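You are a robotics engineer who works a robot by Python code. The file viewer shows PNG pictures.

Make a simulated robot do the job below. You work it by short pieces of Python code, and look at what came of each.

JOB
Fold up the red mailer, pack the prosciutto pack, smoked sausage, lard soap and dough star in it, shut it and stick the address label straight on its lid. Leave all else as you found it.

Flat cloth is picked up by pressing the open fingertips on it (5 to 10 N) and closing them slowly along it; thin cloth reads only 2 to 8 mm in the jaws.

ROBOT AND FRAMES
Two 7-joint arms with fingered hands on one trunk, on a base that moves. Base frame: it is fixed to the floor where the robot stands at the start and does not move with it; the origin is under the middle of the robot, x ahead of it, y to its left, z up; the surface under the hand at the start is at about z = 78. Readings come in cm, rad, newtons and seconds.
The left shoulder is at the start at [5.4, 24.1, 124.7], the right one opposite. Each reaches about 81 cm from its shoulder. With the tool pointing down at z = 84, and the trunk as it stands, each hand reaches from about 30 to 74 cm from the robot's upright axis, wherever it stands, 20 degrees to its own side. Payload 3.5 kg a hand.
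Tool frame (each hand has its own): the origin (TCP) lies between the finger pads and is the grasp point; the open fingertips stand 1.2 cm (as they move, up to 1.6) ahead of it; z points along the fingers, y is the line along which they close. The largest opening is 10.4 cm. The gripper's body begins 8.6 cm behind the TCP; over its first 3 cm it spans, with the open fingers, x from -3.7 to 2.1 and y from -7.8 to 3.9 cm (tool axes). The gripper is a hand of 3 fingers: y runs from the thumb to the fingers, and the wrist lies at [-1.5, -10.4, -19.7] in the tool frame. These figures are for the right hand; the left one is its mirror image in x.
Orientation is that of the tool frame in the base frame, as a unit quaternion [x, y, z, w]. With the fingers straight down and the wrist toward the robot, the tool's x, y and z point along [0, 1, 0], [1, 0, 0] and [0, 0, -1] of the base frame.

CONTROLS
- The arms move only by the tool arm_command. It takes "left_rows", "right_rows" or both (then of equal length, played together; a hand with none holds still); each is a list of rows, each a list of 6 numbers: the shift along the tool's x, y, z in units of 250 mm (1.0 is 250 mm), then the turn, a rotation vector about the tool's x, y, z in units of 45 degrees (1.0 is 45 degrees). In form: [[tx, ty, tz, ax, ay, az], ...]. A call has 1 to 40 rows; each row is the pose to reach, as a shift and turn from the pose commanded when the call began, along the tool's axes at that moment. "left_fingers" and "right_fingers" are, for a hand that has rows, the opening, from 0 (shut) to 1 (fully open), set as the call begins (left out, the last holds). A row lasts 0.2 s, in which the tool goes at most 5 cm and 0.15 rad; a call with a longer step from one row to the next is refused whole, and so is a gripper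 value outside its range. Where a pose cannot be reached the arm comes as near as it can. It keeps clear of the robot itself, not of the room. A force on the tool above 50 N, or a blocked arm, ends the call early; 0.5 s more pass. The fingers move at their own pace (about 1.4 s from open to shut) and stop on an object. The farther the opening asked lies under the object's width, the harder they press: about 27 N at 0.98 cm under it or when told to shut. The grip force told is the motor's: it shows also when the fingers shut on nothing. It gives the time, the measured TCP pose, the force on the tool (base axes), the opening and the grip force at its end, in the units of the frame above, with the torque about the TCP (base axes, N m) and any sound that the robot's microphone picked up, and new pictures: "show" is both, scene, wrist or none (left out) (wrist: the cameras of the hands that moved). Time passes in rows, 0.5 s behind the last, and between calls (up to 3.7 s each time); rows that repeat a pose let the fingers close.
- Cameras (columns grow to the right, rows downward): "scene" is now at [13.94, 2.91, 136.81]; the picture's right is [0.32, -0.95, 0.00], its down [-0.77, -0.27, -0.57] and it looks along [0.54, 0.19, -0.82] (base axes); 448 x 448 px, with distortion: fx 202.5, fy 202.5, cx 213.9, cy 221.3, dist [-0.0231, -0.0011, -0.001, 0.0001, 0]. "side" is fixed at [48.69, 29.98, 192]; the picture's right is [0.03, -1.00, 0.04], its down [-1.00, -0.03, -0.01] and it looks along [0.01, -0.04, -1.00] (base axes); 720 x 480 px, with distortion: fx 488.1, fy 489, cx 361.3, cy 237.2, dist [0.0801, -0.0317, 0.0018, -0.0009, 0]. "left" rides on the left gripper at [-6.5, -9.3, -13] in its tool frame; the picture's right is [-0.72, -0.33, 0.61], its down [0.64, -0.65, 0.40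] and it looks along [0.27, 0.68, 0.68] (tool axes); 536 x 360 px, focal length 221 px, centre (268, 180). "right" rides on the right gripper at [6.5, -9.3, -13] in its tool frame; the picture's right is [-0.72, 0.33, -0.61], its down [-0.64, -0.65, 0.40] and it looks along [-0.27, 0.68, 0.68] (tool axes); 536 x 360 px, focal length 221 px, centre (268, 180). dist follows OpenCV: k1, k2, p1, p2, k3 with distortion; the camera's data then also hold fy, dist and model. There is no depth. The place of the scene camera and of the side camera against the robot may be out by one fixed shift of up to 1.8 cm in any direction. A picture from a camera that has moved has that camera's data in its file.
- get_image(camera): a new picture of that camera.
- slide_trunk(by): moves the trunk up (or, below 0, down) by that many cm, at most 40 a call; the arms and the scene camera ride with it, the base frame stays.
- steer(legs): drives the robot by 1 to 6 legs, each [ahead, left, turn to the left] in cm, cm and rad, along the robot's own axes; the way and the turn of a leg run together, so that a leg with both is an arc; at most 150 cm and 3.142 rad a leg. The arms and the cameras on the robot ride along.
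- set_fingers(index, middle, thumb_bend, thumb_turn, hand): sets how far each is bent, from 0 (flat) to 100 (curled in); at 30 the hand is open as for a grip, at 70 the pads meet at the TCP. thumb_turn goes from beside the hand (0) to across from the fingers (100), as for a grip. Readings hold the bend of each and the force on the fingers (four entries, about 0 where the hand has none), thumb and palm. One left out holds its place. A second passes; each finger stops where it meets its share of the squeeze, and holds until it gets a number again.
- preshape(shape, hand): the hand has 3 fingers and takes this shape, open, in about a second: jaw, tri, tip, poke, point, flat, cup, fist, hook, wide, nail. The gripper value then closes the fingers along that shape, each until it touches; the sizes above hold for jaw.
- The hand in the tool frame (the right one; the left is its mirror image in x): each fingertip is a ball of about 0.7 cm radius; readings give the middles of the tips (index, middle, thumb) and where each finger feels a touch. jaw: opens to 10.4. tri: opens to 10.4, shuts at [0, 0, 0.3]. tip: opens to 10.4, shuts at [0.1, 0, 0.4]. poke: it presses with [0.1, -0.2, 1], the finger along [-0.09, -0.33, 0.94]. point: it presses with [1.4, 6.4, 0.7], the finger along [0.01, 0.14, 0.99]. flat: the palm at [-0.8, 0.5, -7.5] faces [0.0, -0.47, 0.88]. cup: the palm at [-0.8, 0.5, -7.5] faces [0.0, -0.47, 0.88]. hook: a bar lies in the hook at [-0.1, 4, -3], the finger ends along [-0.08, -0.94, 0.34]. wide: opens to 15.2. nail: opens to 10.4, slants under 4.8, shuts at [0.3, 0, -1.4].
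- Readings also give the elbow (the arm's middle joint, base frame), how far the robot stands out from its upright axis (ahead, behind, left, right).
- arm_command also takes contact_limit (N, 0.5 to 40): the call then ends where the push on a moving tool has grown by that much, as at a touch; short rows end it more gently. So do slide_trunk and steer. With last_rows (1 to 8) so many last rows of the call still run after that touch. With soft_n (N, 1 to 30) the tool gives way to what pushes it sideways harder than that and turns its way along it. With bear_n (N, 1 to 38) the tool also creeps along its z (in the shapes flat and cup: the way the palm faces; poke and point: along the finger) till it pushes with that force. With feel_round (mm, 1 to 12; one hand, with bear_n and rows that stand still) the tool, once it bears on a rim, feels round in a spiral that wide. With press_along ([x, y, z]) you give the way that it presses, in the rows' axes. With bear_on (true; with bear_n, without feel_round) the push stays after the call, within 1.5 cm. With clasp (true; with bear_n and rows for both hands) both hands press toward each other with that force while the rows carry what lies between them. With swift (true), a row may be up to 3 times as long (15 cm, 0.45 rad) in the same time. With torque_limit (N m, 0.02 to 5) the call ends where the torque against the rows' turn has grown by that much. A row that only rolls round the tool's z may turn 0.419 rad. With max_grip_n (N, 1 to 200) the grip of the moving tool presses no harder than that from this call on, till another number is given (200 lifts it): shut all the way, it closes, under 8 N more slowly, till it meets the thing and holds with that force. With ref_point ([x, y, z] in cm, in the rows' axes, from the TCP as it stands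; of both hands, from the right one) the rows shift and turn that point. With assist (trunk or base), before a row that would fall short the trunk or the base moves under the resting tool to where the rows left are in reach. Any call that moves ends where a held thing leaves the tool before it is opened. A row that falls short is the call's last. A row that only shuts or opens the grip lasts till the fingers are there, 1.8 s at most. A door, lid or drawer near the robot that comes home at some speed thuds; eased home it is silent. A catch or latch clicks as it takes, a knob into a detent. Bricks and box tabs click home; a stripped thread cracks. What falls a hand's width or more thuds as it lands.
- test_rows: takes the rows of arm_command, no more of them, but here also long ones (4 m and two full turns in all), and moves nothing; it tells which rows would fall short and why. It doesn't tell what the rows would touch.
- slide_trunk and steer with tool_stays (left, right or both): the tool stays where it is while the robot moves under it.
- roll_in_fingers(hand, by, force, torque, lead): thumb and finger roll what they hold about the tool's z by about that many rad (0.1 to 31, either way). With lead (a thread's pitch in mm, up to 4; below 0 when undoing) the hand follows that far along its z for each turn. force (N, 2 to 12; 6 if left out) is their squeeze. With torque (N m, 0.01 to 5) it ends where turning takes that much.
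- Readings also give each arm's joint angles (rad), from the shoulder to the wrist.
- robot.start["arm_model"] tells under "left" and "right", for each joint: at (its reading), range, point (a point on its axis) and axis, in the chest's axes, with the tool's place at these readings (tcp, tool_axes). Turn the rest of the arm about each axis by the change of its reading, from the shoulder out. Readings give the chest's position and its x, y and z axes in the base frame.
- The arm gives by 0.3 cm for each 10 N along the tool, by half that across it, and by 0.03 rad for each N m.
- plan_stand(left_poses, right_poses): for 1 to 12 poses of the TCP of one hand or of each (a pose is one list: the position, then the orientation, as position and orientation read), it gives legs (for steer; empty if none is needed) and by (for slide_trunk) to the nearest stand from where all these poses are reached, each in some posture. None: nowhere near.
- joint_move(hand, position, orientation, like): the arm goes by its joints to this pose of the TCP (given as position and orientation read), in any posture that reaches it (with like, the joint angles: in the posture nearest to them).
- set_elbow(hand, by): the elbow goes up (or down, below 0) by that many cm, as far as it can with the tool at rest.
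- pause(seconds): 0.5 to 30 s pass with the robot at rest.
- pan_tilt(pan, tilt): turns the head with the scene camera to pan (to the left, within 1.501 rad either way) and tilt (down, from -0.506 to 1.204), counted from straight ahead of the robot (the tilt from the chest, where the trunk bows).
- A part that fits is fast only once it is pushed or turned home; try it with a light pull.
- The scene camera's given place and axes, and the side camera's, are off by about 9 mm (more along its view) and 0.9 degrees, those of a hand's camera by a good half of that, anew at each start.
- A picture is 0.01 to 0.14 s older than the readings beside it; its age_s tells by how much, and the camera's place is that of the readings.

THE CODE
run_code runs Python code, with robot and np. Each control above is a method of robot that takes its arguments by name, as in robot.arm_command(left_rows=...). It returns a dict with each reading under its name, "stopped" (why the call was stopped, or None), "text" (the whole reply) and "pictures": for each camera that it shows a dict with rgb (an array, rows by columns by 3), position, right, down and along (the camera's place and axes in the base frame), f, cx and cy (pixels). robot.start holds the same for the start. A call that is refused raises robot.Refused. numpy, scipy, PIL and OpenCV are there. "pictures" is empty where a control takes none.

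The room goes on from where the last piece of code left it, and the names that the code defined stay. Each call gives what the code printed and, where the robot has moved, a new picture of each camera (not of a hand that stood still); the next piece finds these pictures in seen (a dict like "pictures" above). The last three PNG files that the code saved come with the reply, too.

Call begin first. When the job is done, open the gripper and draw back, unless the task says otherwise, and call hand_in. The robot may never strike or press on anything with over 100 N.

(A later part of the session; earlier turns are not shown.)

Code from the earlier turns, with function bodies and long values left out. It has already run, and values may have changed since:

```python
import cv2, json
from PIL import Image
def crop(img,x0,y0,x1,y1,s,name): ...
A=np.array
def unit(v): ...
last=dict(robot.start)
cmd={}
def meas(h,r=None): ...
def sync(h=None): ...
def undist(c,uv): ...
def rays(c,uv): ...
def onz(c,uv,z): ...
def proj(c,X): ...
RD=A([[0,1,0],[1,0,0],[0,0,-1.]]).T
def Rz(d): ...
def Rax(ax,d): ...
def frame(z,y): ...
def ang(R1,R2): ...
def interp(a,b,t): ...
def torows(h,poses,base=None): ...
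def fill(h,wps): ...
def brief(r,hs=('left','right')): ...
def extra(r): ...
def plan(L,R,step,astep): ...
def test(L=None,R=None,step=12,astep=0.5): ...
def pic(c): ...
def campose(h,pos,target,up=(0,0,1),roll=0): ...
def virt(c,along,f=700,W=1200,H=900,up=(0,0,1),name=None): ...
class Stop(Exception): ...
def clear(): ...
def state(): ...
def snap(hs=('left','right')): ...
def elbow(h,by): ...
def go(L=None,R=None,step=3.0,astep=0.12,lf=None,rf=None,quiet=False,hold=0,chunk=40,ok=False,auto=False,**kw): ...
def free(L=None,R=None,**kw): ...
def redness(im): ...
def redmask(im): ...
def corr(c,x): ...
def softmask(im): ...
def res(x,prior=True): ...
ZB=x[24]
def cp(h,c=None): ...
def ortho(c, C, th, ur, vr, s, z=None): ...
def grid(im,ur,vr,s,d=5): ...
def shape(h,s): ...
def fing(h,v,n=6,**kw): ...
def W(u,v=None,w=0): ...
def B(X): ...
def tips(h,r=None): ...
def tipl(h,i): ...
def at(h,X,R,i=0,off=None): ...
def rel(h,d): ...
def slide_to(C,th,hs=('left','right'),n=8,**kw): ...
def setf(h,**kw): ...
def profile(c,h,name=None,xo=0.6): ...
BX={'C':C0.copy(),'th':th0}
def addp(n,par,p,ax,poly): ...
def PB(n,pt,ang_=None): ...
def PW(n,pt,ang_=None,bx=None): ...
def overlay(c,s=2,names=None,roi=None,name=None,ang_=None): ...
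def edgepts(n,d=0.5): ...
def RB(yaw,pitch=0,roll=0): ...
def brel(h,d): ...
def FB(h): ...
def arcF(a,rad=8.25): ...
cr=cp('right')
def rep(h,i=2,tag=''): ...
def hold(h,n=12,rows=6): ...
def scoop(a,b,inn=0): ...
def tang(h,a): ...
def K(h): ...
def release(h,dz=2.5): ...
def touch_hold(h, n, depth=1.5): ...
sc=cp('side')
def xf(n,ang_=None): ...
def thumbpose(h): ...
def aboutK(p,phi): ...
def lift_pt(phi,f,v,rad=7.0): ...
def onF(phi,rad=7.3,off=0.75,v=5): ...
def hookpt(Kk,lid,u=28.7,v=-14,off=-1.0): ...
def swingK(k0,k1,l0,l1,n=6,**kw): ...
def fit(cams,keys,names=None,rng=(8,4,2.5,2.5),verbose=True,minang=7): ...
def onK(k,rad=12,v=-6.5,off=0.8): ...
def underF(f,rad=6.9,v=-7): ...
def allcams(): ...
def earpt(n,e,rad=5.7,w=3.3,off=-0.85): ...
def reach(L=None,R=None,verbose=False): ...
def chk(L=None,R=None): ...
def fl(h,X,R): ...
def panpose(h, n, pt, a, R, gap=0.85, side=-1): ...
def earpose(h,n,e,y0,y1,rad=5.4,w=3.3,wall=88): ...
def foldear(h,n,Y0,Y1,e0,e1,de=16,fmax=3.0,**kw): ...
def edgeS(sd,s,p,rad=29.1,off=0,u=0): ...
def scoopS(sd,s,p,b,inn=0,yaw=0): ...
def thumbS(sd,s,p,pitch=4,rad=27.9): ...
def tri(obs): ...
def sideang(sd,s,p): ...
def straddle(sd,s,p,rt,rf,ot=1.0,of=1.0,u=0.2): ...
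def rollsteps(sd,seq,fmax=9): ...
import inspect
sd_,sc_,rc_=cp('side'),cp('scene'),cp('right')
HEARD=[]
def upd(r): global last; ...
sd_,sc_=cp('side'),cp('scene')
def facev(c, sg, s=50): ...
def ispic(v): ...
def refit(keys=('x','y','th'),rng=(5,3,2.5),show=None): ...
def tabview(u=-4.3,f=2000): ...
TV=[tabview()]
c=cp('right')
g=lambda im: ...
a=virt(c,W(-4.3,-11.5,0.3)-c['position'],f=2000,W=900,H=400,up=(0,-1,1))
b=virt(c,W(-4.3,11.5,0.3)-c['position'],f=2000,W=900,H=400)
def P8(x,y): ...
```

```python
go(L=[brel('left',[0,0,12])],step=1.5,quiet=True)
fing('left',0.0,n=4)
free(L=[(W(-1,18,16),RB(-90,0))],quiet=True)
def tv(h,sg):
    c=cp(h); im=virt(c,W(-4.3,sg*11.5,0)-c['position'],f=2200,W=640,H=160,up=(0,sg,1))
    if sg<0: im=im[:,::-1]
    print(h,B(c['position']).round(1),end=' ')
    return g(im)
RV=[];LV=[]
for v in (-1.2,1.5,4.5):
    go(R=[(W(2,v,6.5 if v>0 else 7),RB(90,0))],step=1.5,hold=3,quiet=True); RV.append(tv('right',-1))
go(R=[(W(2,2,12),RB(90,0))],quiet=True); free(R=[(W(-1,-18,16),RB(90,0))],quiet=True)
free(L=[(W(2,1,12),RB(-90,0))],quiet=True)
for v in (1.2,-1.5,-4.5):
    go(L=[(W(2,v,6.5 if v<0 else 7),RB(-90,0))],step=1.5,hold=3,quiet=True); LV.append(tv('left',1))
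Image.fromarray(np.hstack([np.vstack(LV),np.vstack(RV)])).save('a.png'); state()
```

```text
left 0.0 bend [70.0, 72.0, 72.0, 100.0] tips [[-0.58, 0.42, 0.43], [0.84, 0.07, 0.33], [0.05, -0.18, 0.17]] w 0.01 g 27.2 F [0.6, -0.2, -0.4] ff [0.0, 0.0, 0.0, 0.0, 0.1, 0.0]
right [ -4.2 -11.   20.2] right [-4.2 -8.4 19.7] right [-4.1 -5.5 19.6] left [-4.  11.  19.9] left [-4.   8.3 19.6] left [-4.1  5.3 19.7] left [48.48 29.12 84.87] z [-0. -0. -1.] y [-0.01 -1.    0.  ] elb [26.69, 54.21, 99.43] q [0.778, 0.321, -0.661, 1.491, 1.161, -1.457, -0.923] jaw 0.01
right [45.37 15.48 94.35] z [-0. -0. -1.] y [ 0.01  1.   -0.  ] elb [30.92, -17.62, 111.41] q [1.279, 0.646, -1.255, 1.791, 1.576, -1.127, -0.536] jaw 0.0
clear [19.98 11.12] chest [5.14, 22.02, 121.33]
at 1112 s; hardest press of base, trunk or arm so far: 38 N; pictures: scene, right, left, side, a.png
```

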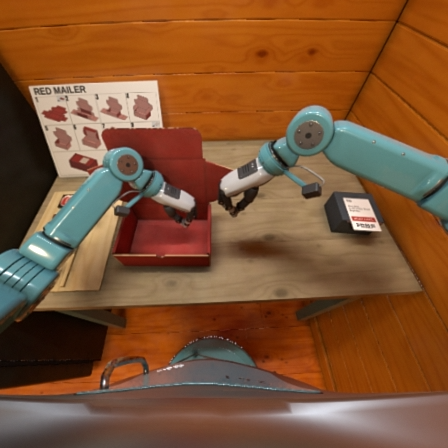

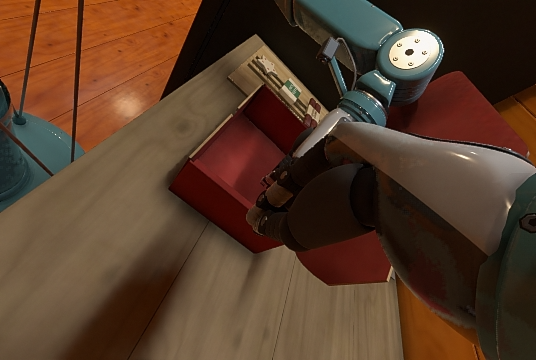

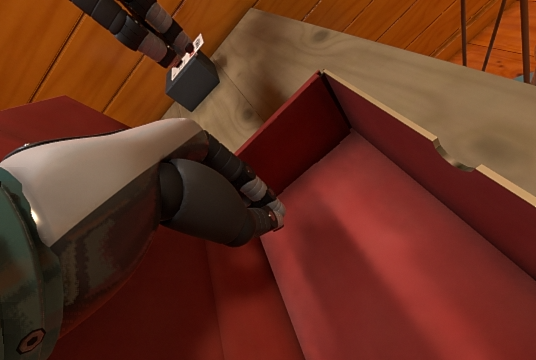

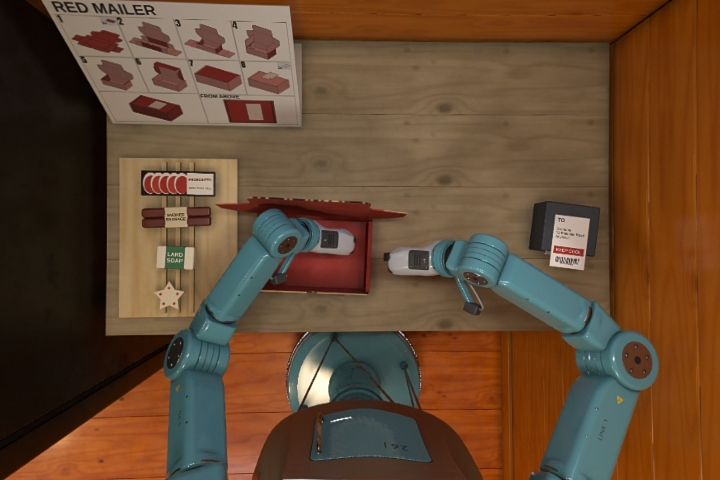

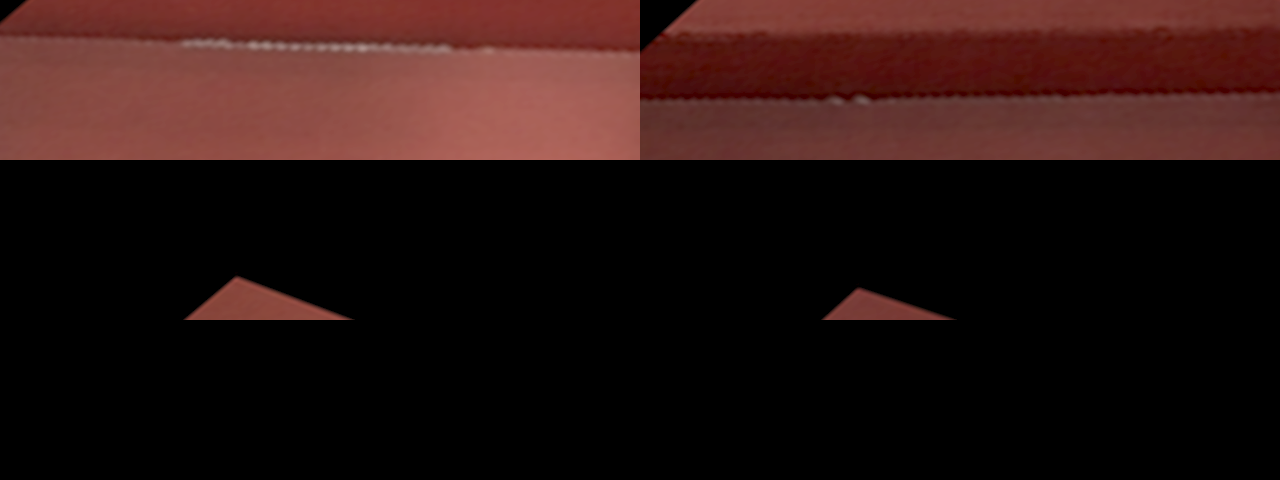

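```python
im=cv2.resize(rc_['rgb'][140:220,205:295],None,fx=12,fy=12,interpolation=cv2.INTER_CUBIC)
Image.fromarray(g(im)).save('a.png')
im=cv2.resize(cr['rgb'][10:90,240:320],None,fx=10,fy=10,interpolation=cv2.INTER_CUBIC)
Image.fromarray(g(im)).save('b.png')
```

```text
at 1112 s; hardest press of base, trunk or arm so far: 38 N; pictures: a.png, b.png
```

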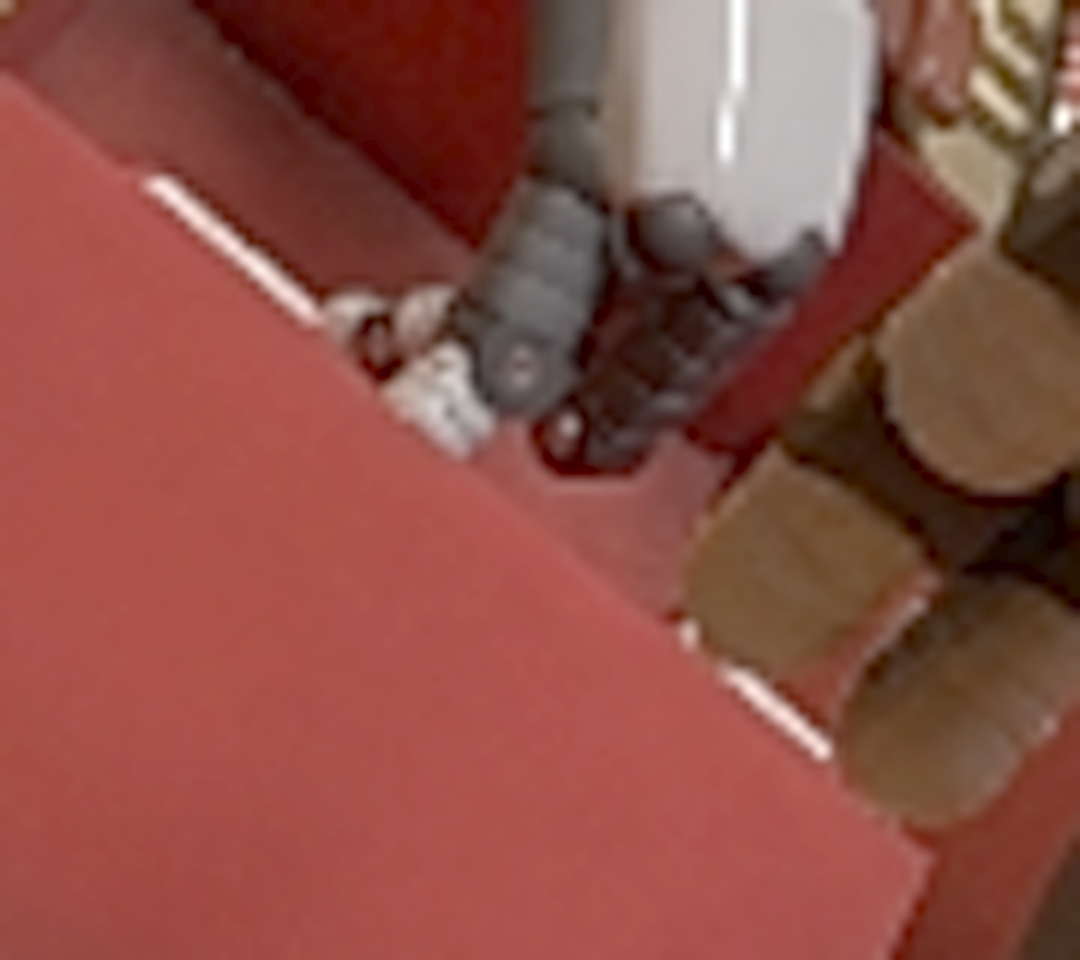

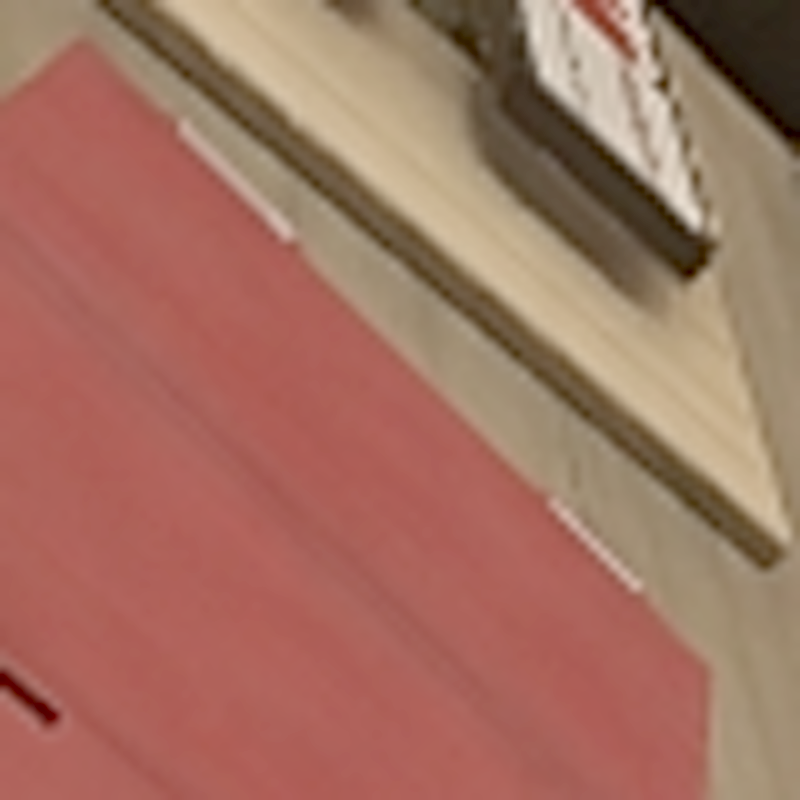

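```python
go(L=[(W(2,-2,12),RB(-90,0))],quiet=True); free(L=[(W(0,12,14),RB(-90,0))],quiet=True)
fing('left',0.3)
elbow('right',-6)
free(R=[(W(1,-3,13),RB(90,0))],quiet=True)
refit()
go(R=[(W(1.5,-1.5,1.6),RB(90,0))],step=1.5,hold=2,quiet=True)
touch_hold('right',15)
print(B(tips('right')))
TV=[tabview()]
Image.fromarray(np.vstack(TV)).save('a.png'); state()
```

```text
left 0.3 bend [58.0, 58.0, 57.0, 100.0] tips [[-0.56, 2.29, 0.36], [1.1, 2.29, 0.38], [-0.01, -2.36, 0.36]] w 3.08 g 0.1 F [-0.1, -0.2, 0.8] ff [0.1, 0.0, 0.0, 0.0, 0.0, 0.0]
right elbow [29.53, -15.55, 105.76] [ 9.48 13.12] None
fit x=46.44(0.1) y=34.24(0.1) th=-1.45(0.6) n 244 med 0.5
t=1125.4 | R p=[48.03 32.36 79.32] F=[-2.4 -2.3 16.1] w=0.00 ff=[0.  0.1 0.  0.  0.1 0. ] ERR 0.62/0.006
[[ 1.02 -1.47  0.73]
 [ 2.6  -1.34  0.71]
 [ 1.84 -1.63  0.85]]
left [46.51 45.85 92.48] z [-0. -0. -1.] y [-0.01 -1.    0.  ] elb [23.06, 64.44, 103.17] q [0.74, 0.689, -0.403, 1.662, 1.464, -1.67, -1.028] jaw 3.08
right [48.03 32.36 79.32] z [-0.  0. -1.] y [0.02 1.   0.  ] elb [30.42, 1.35, 102.34] q [0.974, -0.026, -1.105, 1.026, 1.171, -1.038, -0.787] jaw 0.0
clear [ 9.58 27.92] chest [4.92, 21.95, 121.29]
at 1125 s; hardest press of base, trunk or arm so far: 38 N; pictures: scene, right, left, side, a.png
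```

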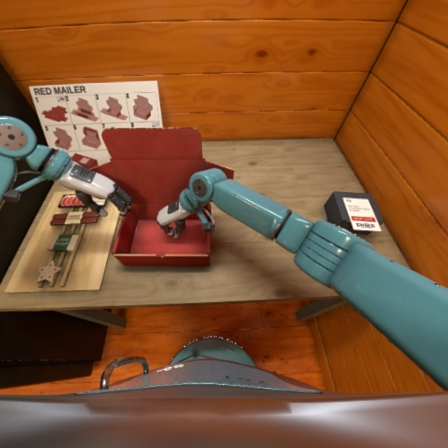

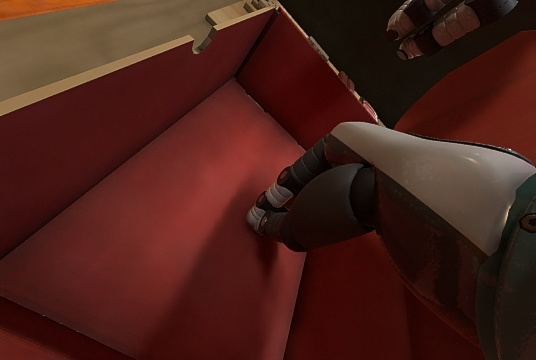

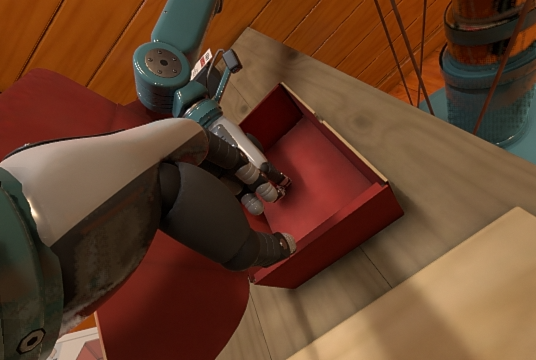

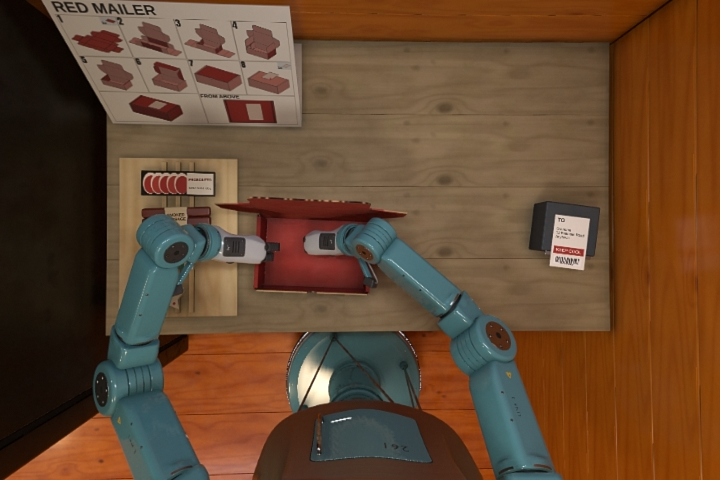

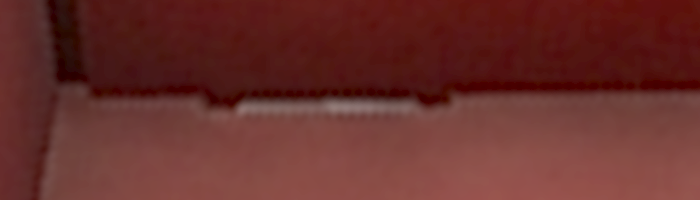

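```python
go(L=[(W(0,12,6.8),RB(-90,0))],step=1.2,hold=2,quiet=True); print(FB('left'),last['left_finger forces'])
for dv in (1.0,1.4,1.8,2.2):
    go(L=[(W(0,12+dv,6.8),RB(-90,0))],step=0.2,hold=3,quiet=True); print(dv,FB('left'),last['left_finger forces'],B(tips('left'))[:2,1])
    if dv>1.2: TV.append(tabview())
    if max(last['left_finger forces'])>6: break
go(L=[(W(0,12,6.8),RB(-90,0))],step=0.3,hold=3,quiet=True); TV.append(tabview())
Image.fromarray(np.vstack(TV)).save('a.png'); print(HEARD)
```

```text
[-0.06  0.04  0.12] [0.0, 0.0, 0.0, 0.0, 0.0, 0.0]
1.0 [ 0.08 -0.02 -0.24] [0.0, 0.0, 0.0, 0.0, 0.1, 0.0] [10.77 10.77]
1.4 [ 0.41 -1.17 -0.71] [0.6, 0.4, 0.1, 0.0, 0.1, 0.0] [10.98 11.02]
1.8 [-0.02 -4.59 -0.25] [2.6, 2.4, 0.0, 0.0, 0.0, 0.1] [11.33 11.36]
2.2 [ 0.29 -8.79 -0.87] [4.6, 4.2, 0.0, 0.0, 0.1, 0.1] [11.49 11.53]
[]
at 1136 s; hardest press of base, trunk or arm so far: 38 N; pictures: scene, left, side, a.png
```

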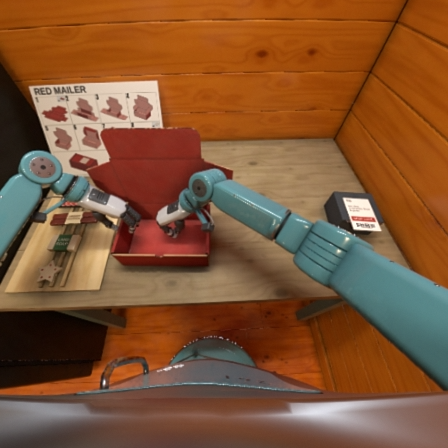

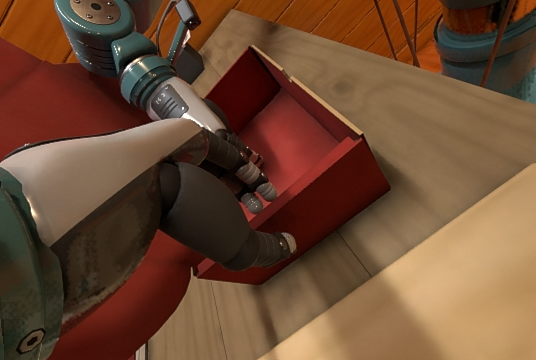

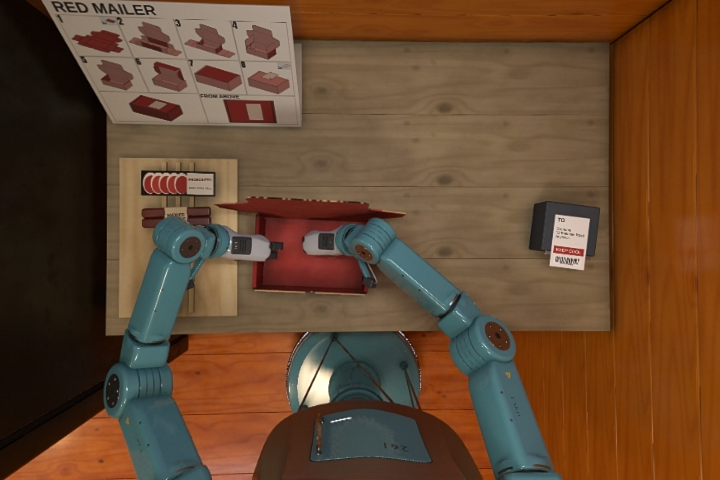

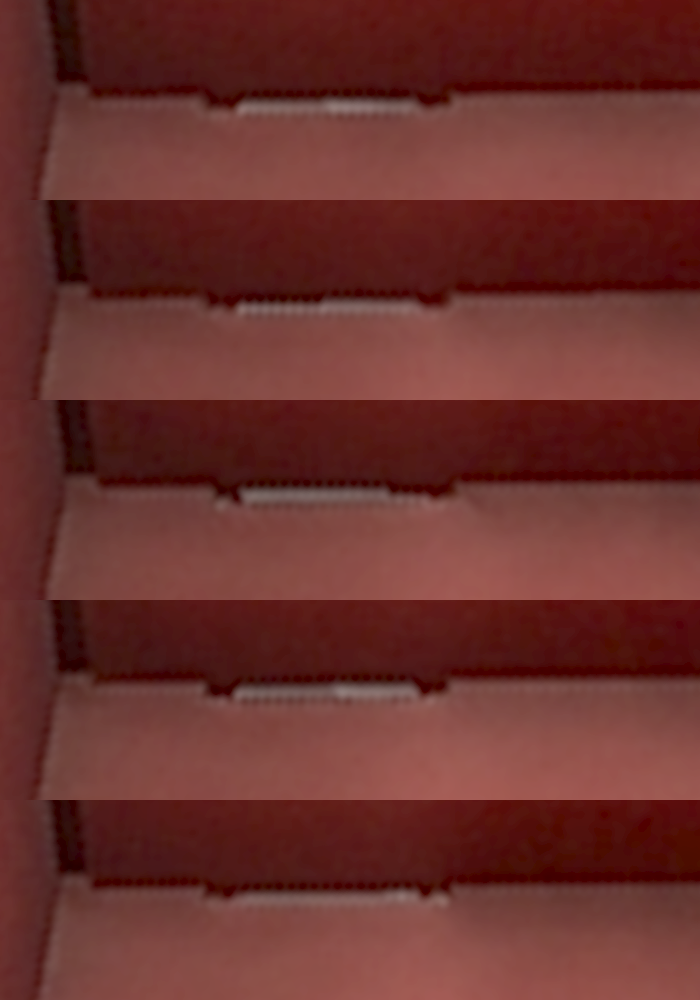

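```python
TV=TV[-1:]
for dv in (-0.5,-0.9,-1.3,-1.7):
    go(L=[(W(0,12+dv,6.8),RB(-90,0))],step=0.2,hold=3,quiet=True); print(dv,FB('left'),last['left_finger forces'],B(tips('left'))[2,1])
    if max(last['left_finger forces'])>4.5: break
TV.append(tabview())
go(L=[(W(0,12.2,6.8),RB(-90,0))],step=0.3,hold=3,quiet=True); TV.append(tabview())
go(L=[(W(0,12.2,11),RB(-90,0))],step=1,quiet=True); fing('left',0.0,n=5)
go(L=[(W(0,12.1,9.9),RB(-90,0))],step=0.5,hold=2,quiet=True); print(FB('left'))
for w in (9.5,9.2,8.9,8.6):
    go(L=[(W(0,12.1,w),RB(-90,0))],step=0.15,hold=3,quiet=True); print(w,FB('left'),B(tips('left')).mean(0))
    if FB('left')[2]>9: break
TV.append(tabview())
go(L=[(W(0,12.1,12),RB(-90,0))],step=0.6,hold=2,quiet=True); TV.append(tabview())
Image.fromarray(np.vstack(TV)).save('a.png'); print(HEARD)
```

```text
-0.5 [-0.23 -0.16  0.12] [0.0, 0.0, 0.0, 0.0, 0.1, 0.1] 13.881330844668193
-0.9 [-0.42  0.6  -0.3 ] [0.0, 0.0, 0.0, 0.1, 1.0, 0.1] 13.583416980484683
-1.3 [-0.56  3.35  1.05] [0.1, 0.0, 0.1, 0.0, 3.9, 0.0] 13.403280987289198
-1.7 [-0.63  6.91  0.3 ] [0.0, 0.0, 0.1, 0.0, 7.7, 0.1] 13.205372732707831
left 0.0 bend [71.0, 72.0, 73.0, 100.0] tips [[-0.69, 0.23, 0.37], [1.35, 0.15, 0.24], [0.16, -0.08, 0.09]] w 0.0 g 27.2 F [-0.2, 0.4, 0.2] ff [0.1, 0.0, 0.0, 0.1, 0.0, 0.0]
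[-0.15 -0.28  0.23]
9.5 [0.14 0.01 0.23] [ 0.43 11.97  9.26]
9.2 [0.03 0.08 0.27] [ 0.36 11.97  9.03]
   >> heard: click, click
   > heard: click, click
8.9 [-1.14 -0.21  5.78] [ 0.41 12.    9.15]
8.6 [-2.21 -0.5  11.04] [ 0.3  11.98  9.1 ]
[(1152.0, 'heard: click, click')]
at 1155 s; hardest press of base, trunk or arm so far: 38 N; pictures: scene, left, side, a.png
```

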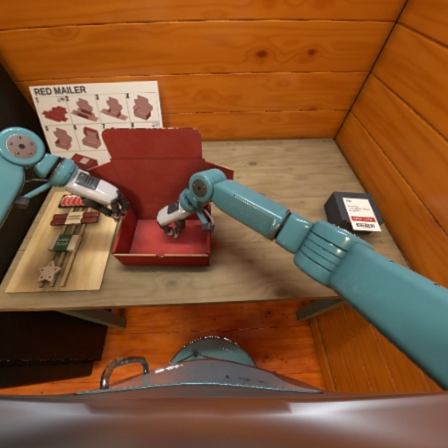

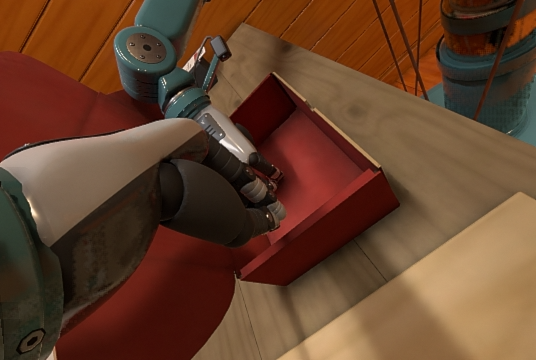

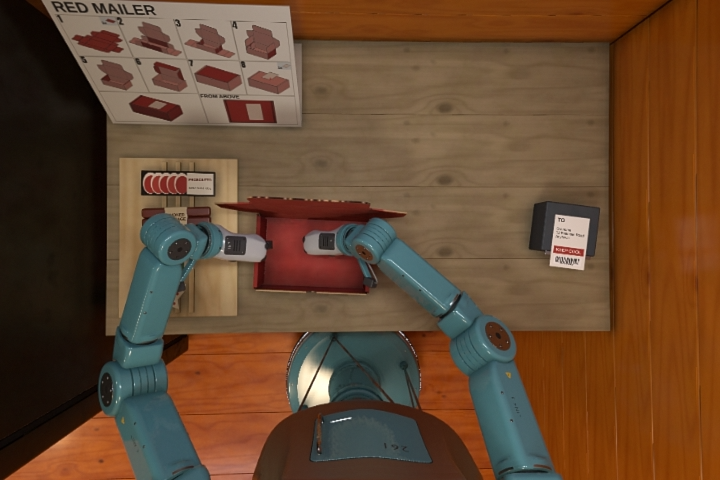

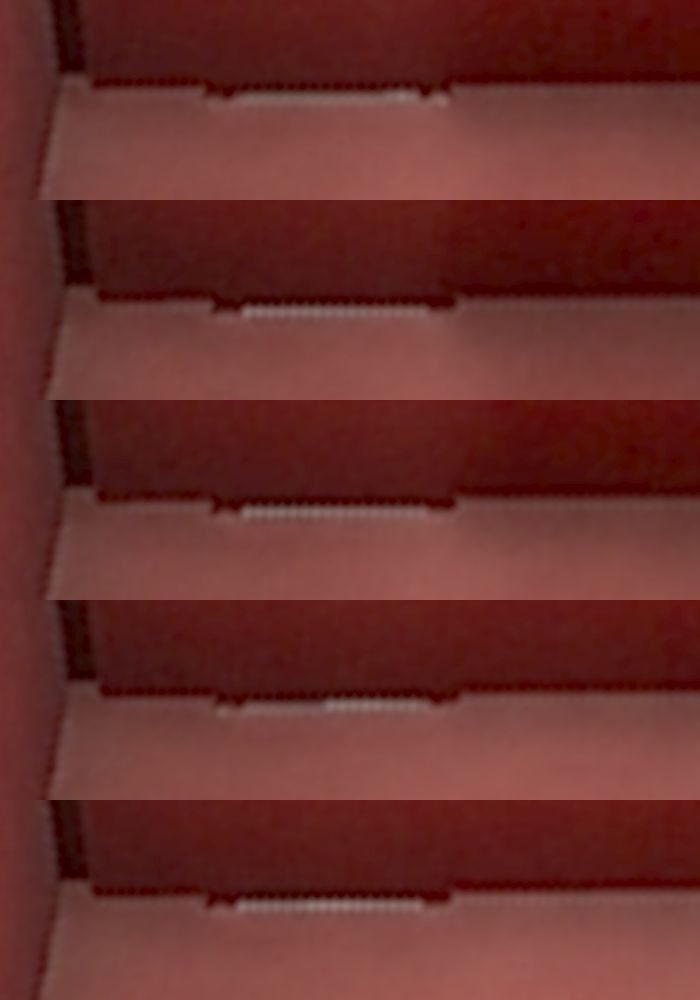

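```python
TV=TV[-1:]
go(L=[(W(0,11.9,9.5),RB(-90,0))],step=0.5,hold=2,quiet=True)
for w in (9.2,8.9,8.6,8.4):
    go(L=[(W(0,11.9,w),RB(-90,0))],step=0.15,hold=3,quiet=True); print(w,FB('left'),B(tips('left')).mean(0))
    if FB('left')[2]>12: break
TV.append(tabview())
upd(robot.pause(seconds=10)); print(FB('left'),B(tips('left')).mean(0))
TV.append(tabview())
go(L=[(W(0,12.1,12),RB(-90,0))],step=0.6,hold=2,quiet=True); TV.append(tabview())
upd(robot.pause(seconds=5)); TV.append(tabview())
Image.fromarray(np.vstack(TV)).save('a.png'); print(HEARD)
```

```text
9.2 [0.73 0.15 1.69] [ 0.34 11.82  9.01]
8.9 [-0.67 -0.14  5.69] [ 0.26 11.82  8.9 ]
8.6 [-1.7   0.33 11.63] [ 0.24 11.83  8.97]
8.4 [-2.2   0.21 16.13] [ 0.26 11.85  8.96]
[-2.47  0.23 15.44] [ 0.26 11.85  8.96]
[(1152.0, 'heard: click, click')]
at 1178 s; hardest press of base, trunk or arm so far: 38 N; pictures: scene, side, a.png
```

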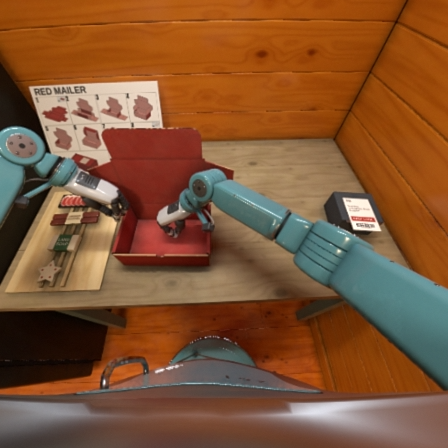

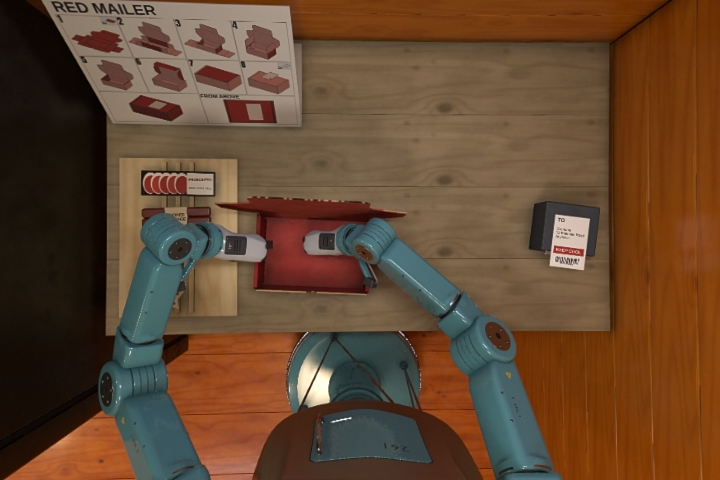

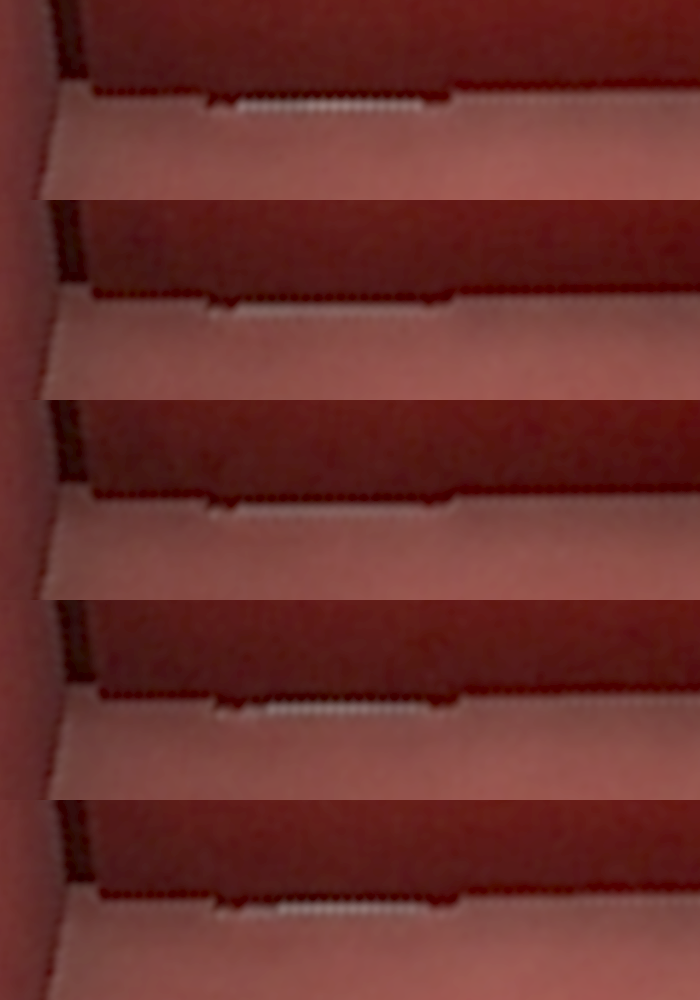

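```python
release('right',1.5)
go(R=[brel('right',[0,0,10])],step=1.5,quiet=True)
refit()
go(R=[(W(0,-11.9,11.5),RB(90,0)),(W(0,-11.9,9.6),RB(90,0))],step=1.2,hold=2,quiet=True)
for w in (9.3,9.0,8.7,8.5):
    go(R=[(W(0,-11.9,w),RB(90,0))],step=0.15,hold=3,quiet=True); print(w,FB('right'),B(tips('right')).mean(0))
    if FB('right')[2]>10: break
upd(robot.pause(seconds=4))
go(R=[(W(0,-11.9,12),RB(90,0))],step=0.8,quiet=True)
free(R=[(W(-6,-24,16),RB(45,0))],quiet=True)
fing('left',1.0,n=4)
free(L=[(A([44,55,96.]),RD(-30,0)),(A([50,65,93.]),RD(0,0))],quiet=True)
state(); print(HEARD); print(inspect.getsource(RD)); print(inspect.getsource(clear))
```

```text
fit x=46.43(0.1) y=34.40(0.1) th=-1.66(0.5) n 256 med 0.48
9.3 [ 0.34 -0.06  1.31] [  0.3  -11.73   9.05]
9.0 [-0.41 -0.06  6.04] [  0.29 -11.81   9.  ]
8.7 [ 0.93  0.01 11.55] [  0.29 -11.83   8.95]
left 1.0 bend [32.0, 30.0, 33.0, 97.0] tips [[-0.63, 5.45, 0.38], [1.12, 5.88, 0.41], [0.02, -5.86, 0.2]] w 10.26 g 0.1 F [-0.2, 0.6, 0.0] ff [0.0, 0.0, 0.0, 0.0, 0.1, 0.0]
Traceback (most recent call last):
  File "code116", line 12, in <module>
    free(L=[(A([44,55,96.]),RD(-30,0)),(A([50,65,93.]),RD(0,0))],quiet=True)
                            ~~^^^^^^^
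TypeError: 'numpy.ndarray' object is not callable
at 1198 s; hardest press of base, trunk or arm so far: 38 N; pictures: scene, right, left, side
```

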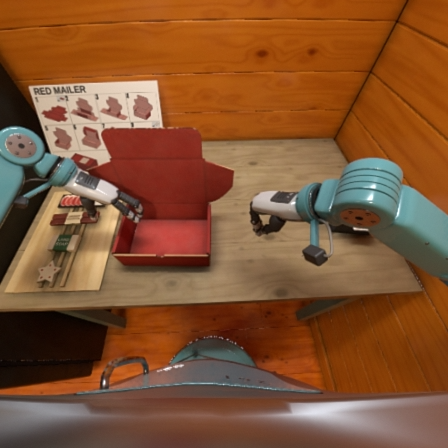

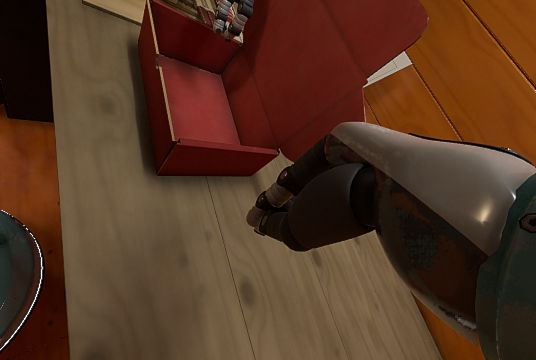

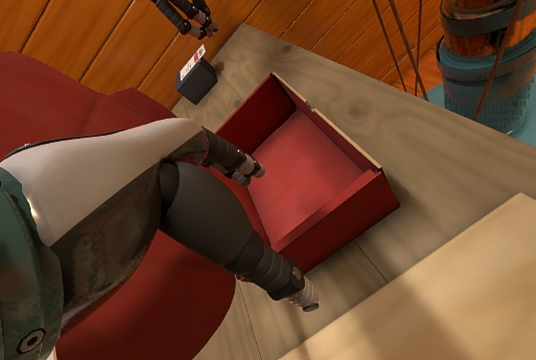

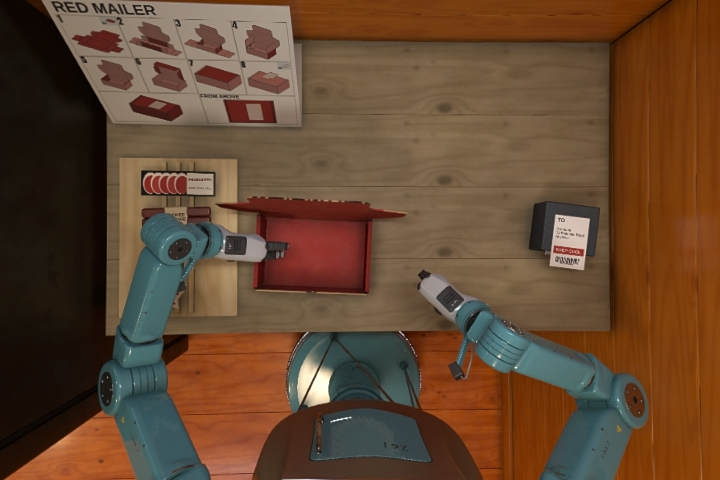

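```python
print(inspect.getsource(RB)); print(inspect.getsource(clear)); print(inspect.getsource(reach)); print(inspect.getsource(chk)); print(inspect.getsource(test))
def RW(yaw=0,pitch=0,roll=0): return RB(yaw-BX['th'],pitch,roll)
free(L=[(A([43,50,96.]),RW(-45)),(A([44,60,95.]),RW(0))],quiet=True)
state()
G1=cp('left')
free(L=[(A([56,63,93.]),RW(0))],quiet=True); upd(robot.pause(seconds=0.5))
G2=cp('left'); state()
Image.fromarray(G1['rgb']).resize((1072,720),Image.BICUBIC).save('a.png')
Image.fromarray(G2['rgb']).resize((1072,720),Image.BICUBIC).save('b.png')
```

```text
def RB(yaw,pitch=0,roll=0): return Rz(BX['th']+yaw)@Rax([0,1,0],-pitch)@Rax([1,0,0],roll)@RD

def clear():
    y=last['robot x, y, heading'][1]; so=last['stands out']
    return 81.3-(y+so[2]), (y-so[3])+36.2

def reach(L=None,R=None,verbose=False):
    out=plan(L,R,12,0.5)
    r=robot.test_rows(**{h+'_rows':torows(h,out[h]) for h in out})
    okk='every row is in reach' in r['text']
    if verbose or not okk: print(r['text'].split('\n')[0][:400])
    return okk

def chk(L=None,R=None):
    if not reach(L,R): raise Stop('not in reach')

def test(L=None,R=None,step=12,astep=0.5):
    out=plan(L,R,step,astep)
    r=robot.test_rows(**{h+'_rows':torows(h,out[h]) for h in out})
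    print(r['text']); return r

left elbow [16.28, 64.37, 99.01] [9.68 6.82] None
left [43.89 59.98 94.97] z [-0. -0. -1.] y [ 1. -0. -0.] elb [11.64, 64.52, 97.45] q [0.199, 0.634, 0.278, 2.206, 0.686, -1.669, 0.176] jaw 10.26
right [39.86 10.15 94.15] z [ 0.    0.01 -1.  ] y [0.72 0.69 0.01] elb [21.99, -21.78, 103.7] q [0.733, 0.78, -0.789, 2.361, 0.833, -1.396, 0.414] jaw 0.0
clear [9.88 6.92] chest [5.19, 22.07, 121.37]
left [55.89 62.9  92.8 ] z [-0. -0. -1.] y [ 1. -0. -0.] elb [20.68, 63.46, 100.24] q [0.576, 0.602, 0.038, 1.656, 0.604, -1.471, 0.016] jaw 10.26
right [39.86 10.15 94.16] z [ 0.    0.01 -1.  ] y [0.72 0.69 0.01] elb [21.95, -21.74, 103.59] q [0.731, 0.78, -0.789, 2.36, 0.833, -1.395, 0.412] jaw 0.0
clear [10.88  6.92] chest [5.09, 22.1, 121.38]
at 1206 s; hardest press of base, trunk or arm so far: 38 N; pictures: scene, left, side, a.png, b.png
```

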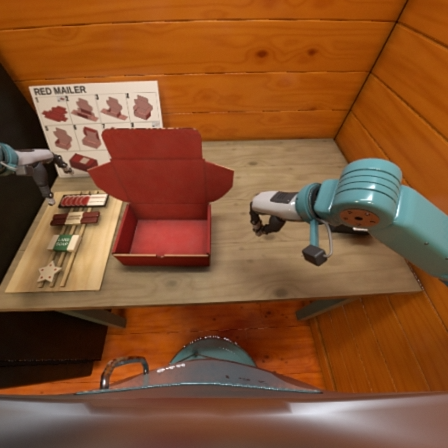

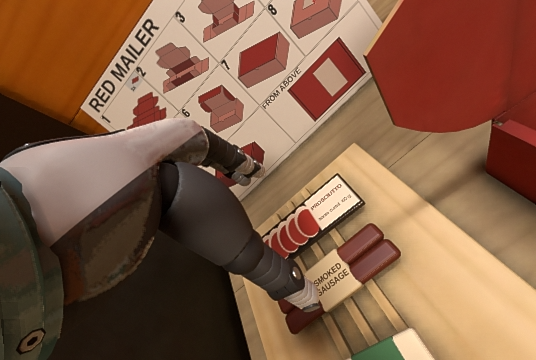

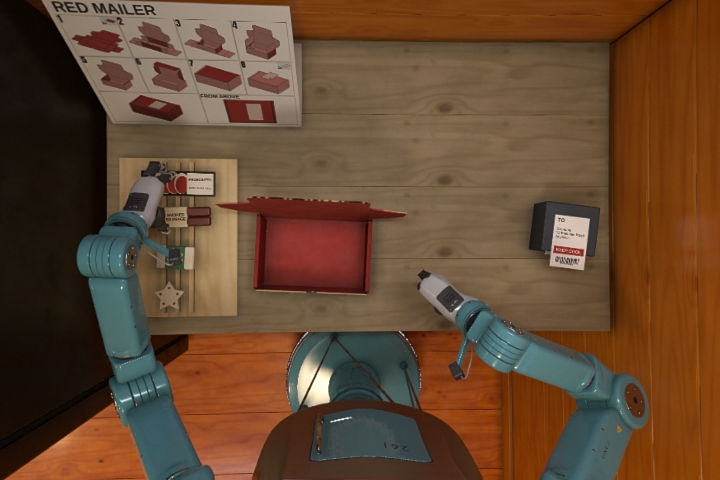

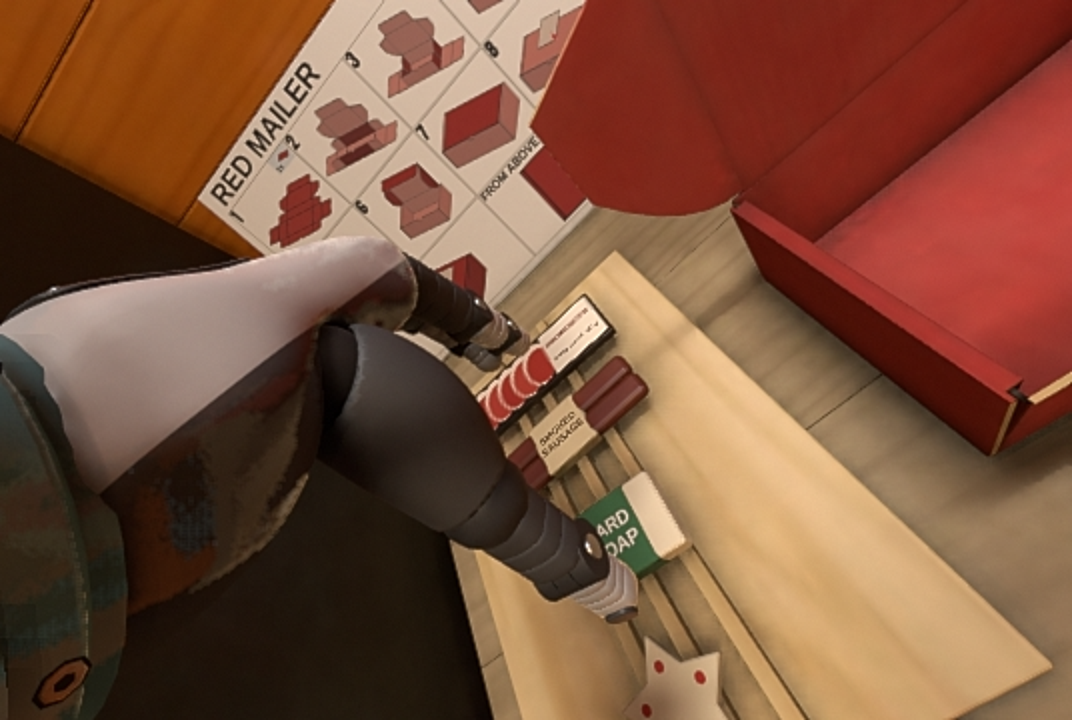

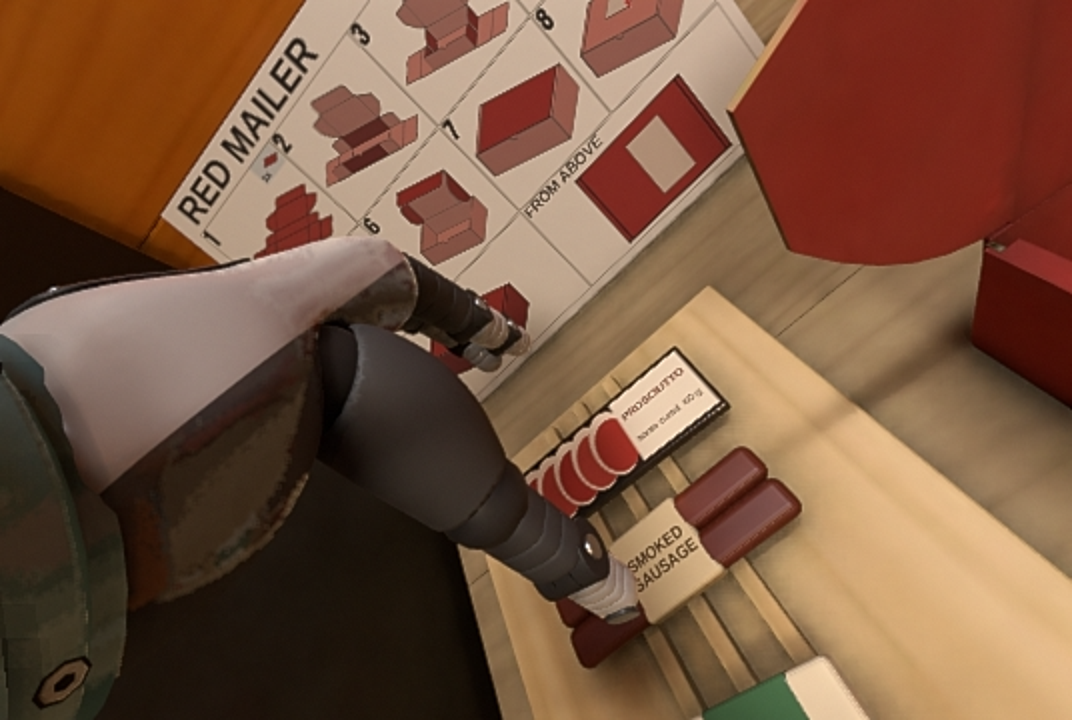

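```python
free(L=[(A([48,56,95.]),RW(0)),(A([44,48,96.]),RW(10))],quiet=True); upd(robot.pause(seconds=0.5))
G3=cp('left'); GS=cp('side')
def orth(c,z,xr=(28,68),yr=(54,78),s=22):
    xx=np.arange(xr[1],xr[0],-1/s); yy=np.arange(yr[1],yr[0],-1/s); Y,X=np.meshgrid(yy,xx)
    Pn=np.stack([X,Y,np.full_like(X,z)],-1); uv=proj(c,Pn.reshape(-1,3)).reshape(*X.shape,2).astype(np.float32)
    im=cv2.remap(c['rgb'],uv[...,0],uv[...,1],cv2.INTER_CUBIC).copy()
    for x in range(int(np.ceil(xr[0]/2))*2,int(xr[1])+1,2):
        r_=int((xr[1]-x)*s); im[r_:r_+1,::6]=(0,255,255); cv2.putText(im,str(x),(0,r_-2),0,0.4,(255,255,0),1)
    for y in range(int(np.ceil(yr[0]/2))*2,int(yr[1])+1,2):
        c_=int((yr[1]-y)*s); im[::6,c_:c_+1]=(0,255,255); cv2.putText(im,str(y),(c_+2,12),0,0.4,(255,255,0),1)
    return im
h2=lambda x,y: A([[(x+.5)/2-.5,(y+.5)/2-.5]])
print(tri([(G1,h2(586,293)),(G2,h2(677,346))]),tri([(G1,h2(616,329)),(G2,h2(731,404))]),tri([(G1,h2(644,471)),(G2,h2(823,656))]),tri([(G1,h2(614,251)),(G2,h2(709,287))]))
Image.fromarray(np.hstack([orth(c,82) for c in (sc,G1,G2)])).save('a.png')
Image.fromarray(G3['rgb']).resize((1072,720),Image.BICUBIC).save('b.png')
```

```text
[63.48 57.07 80.79] [58.17 56.95 80.53] [46.65 60.92 81.52] [66.41 52.82 79.58]
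at 1209 s; hardest press of base, trunk or arm so far: 38 N; pictures: scene, left, side, a.png, b.png
```

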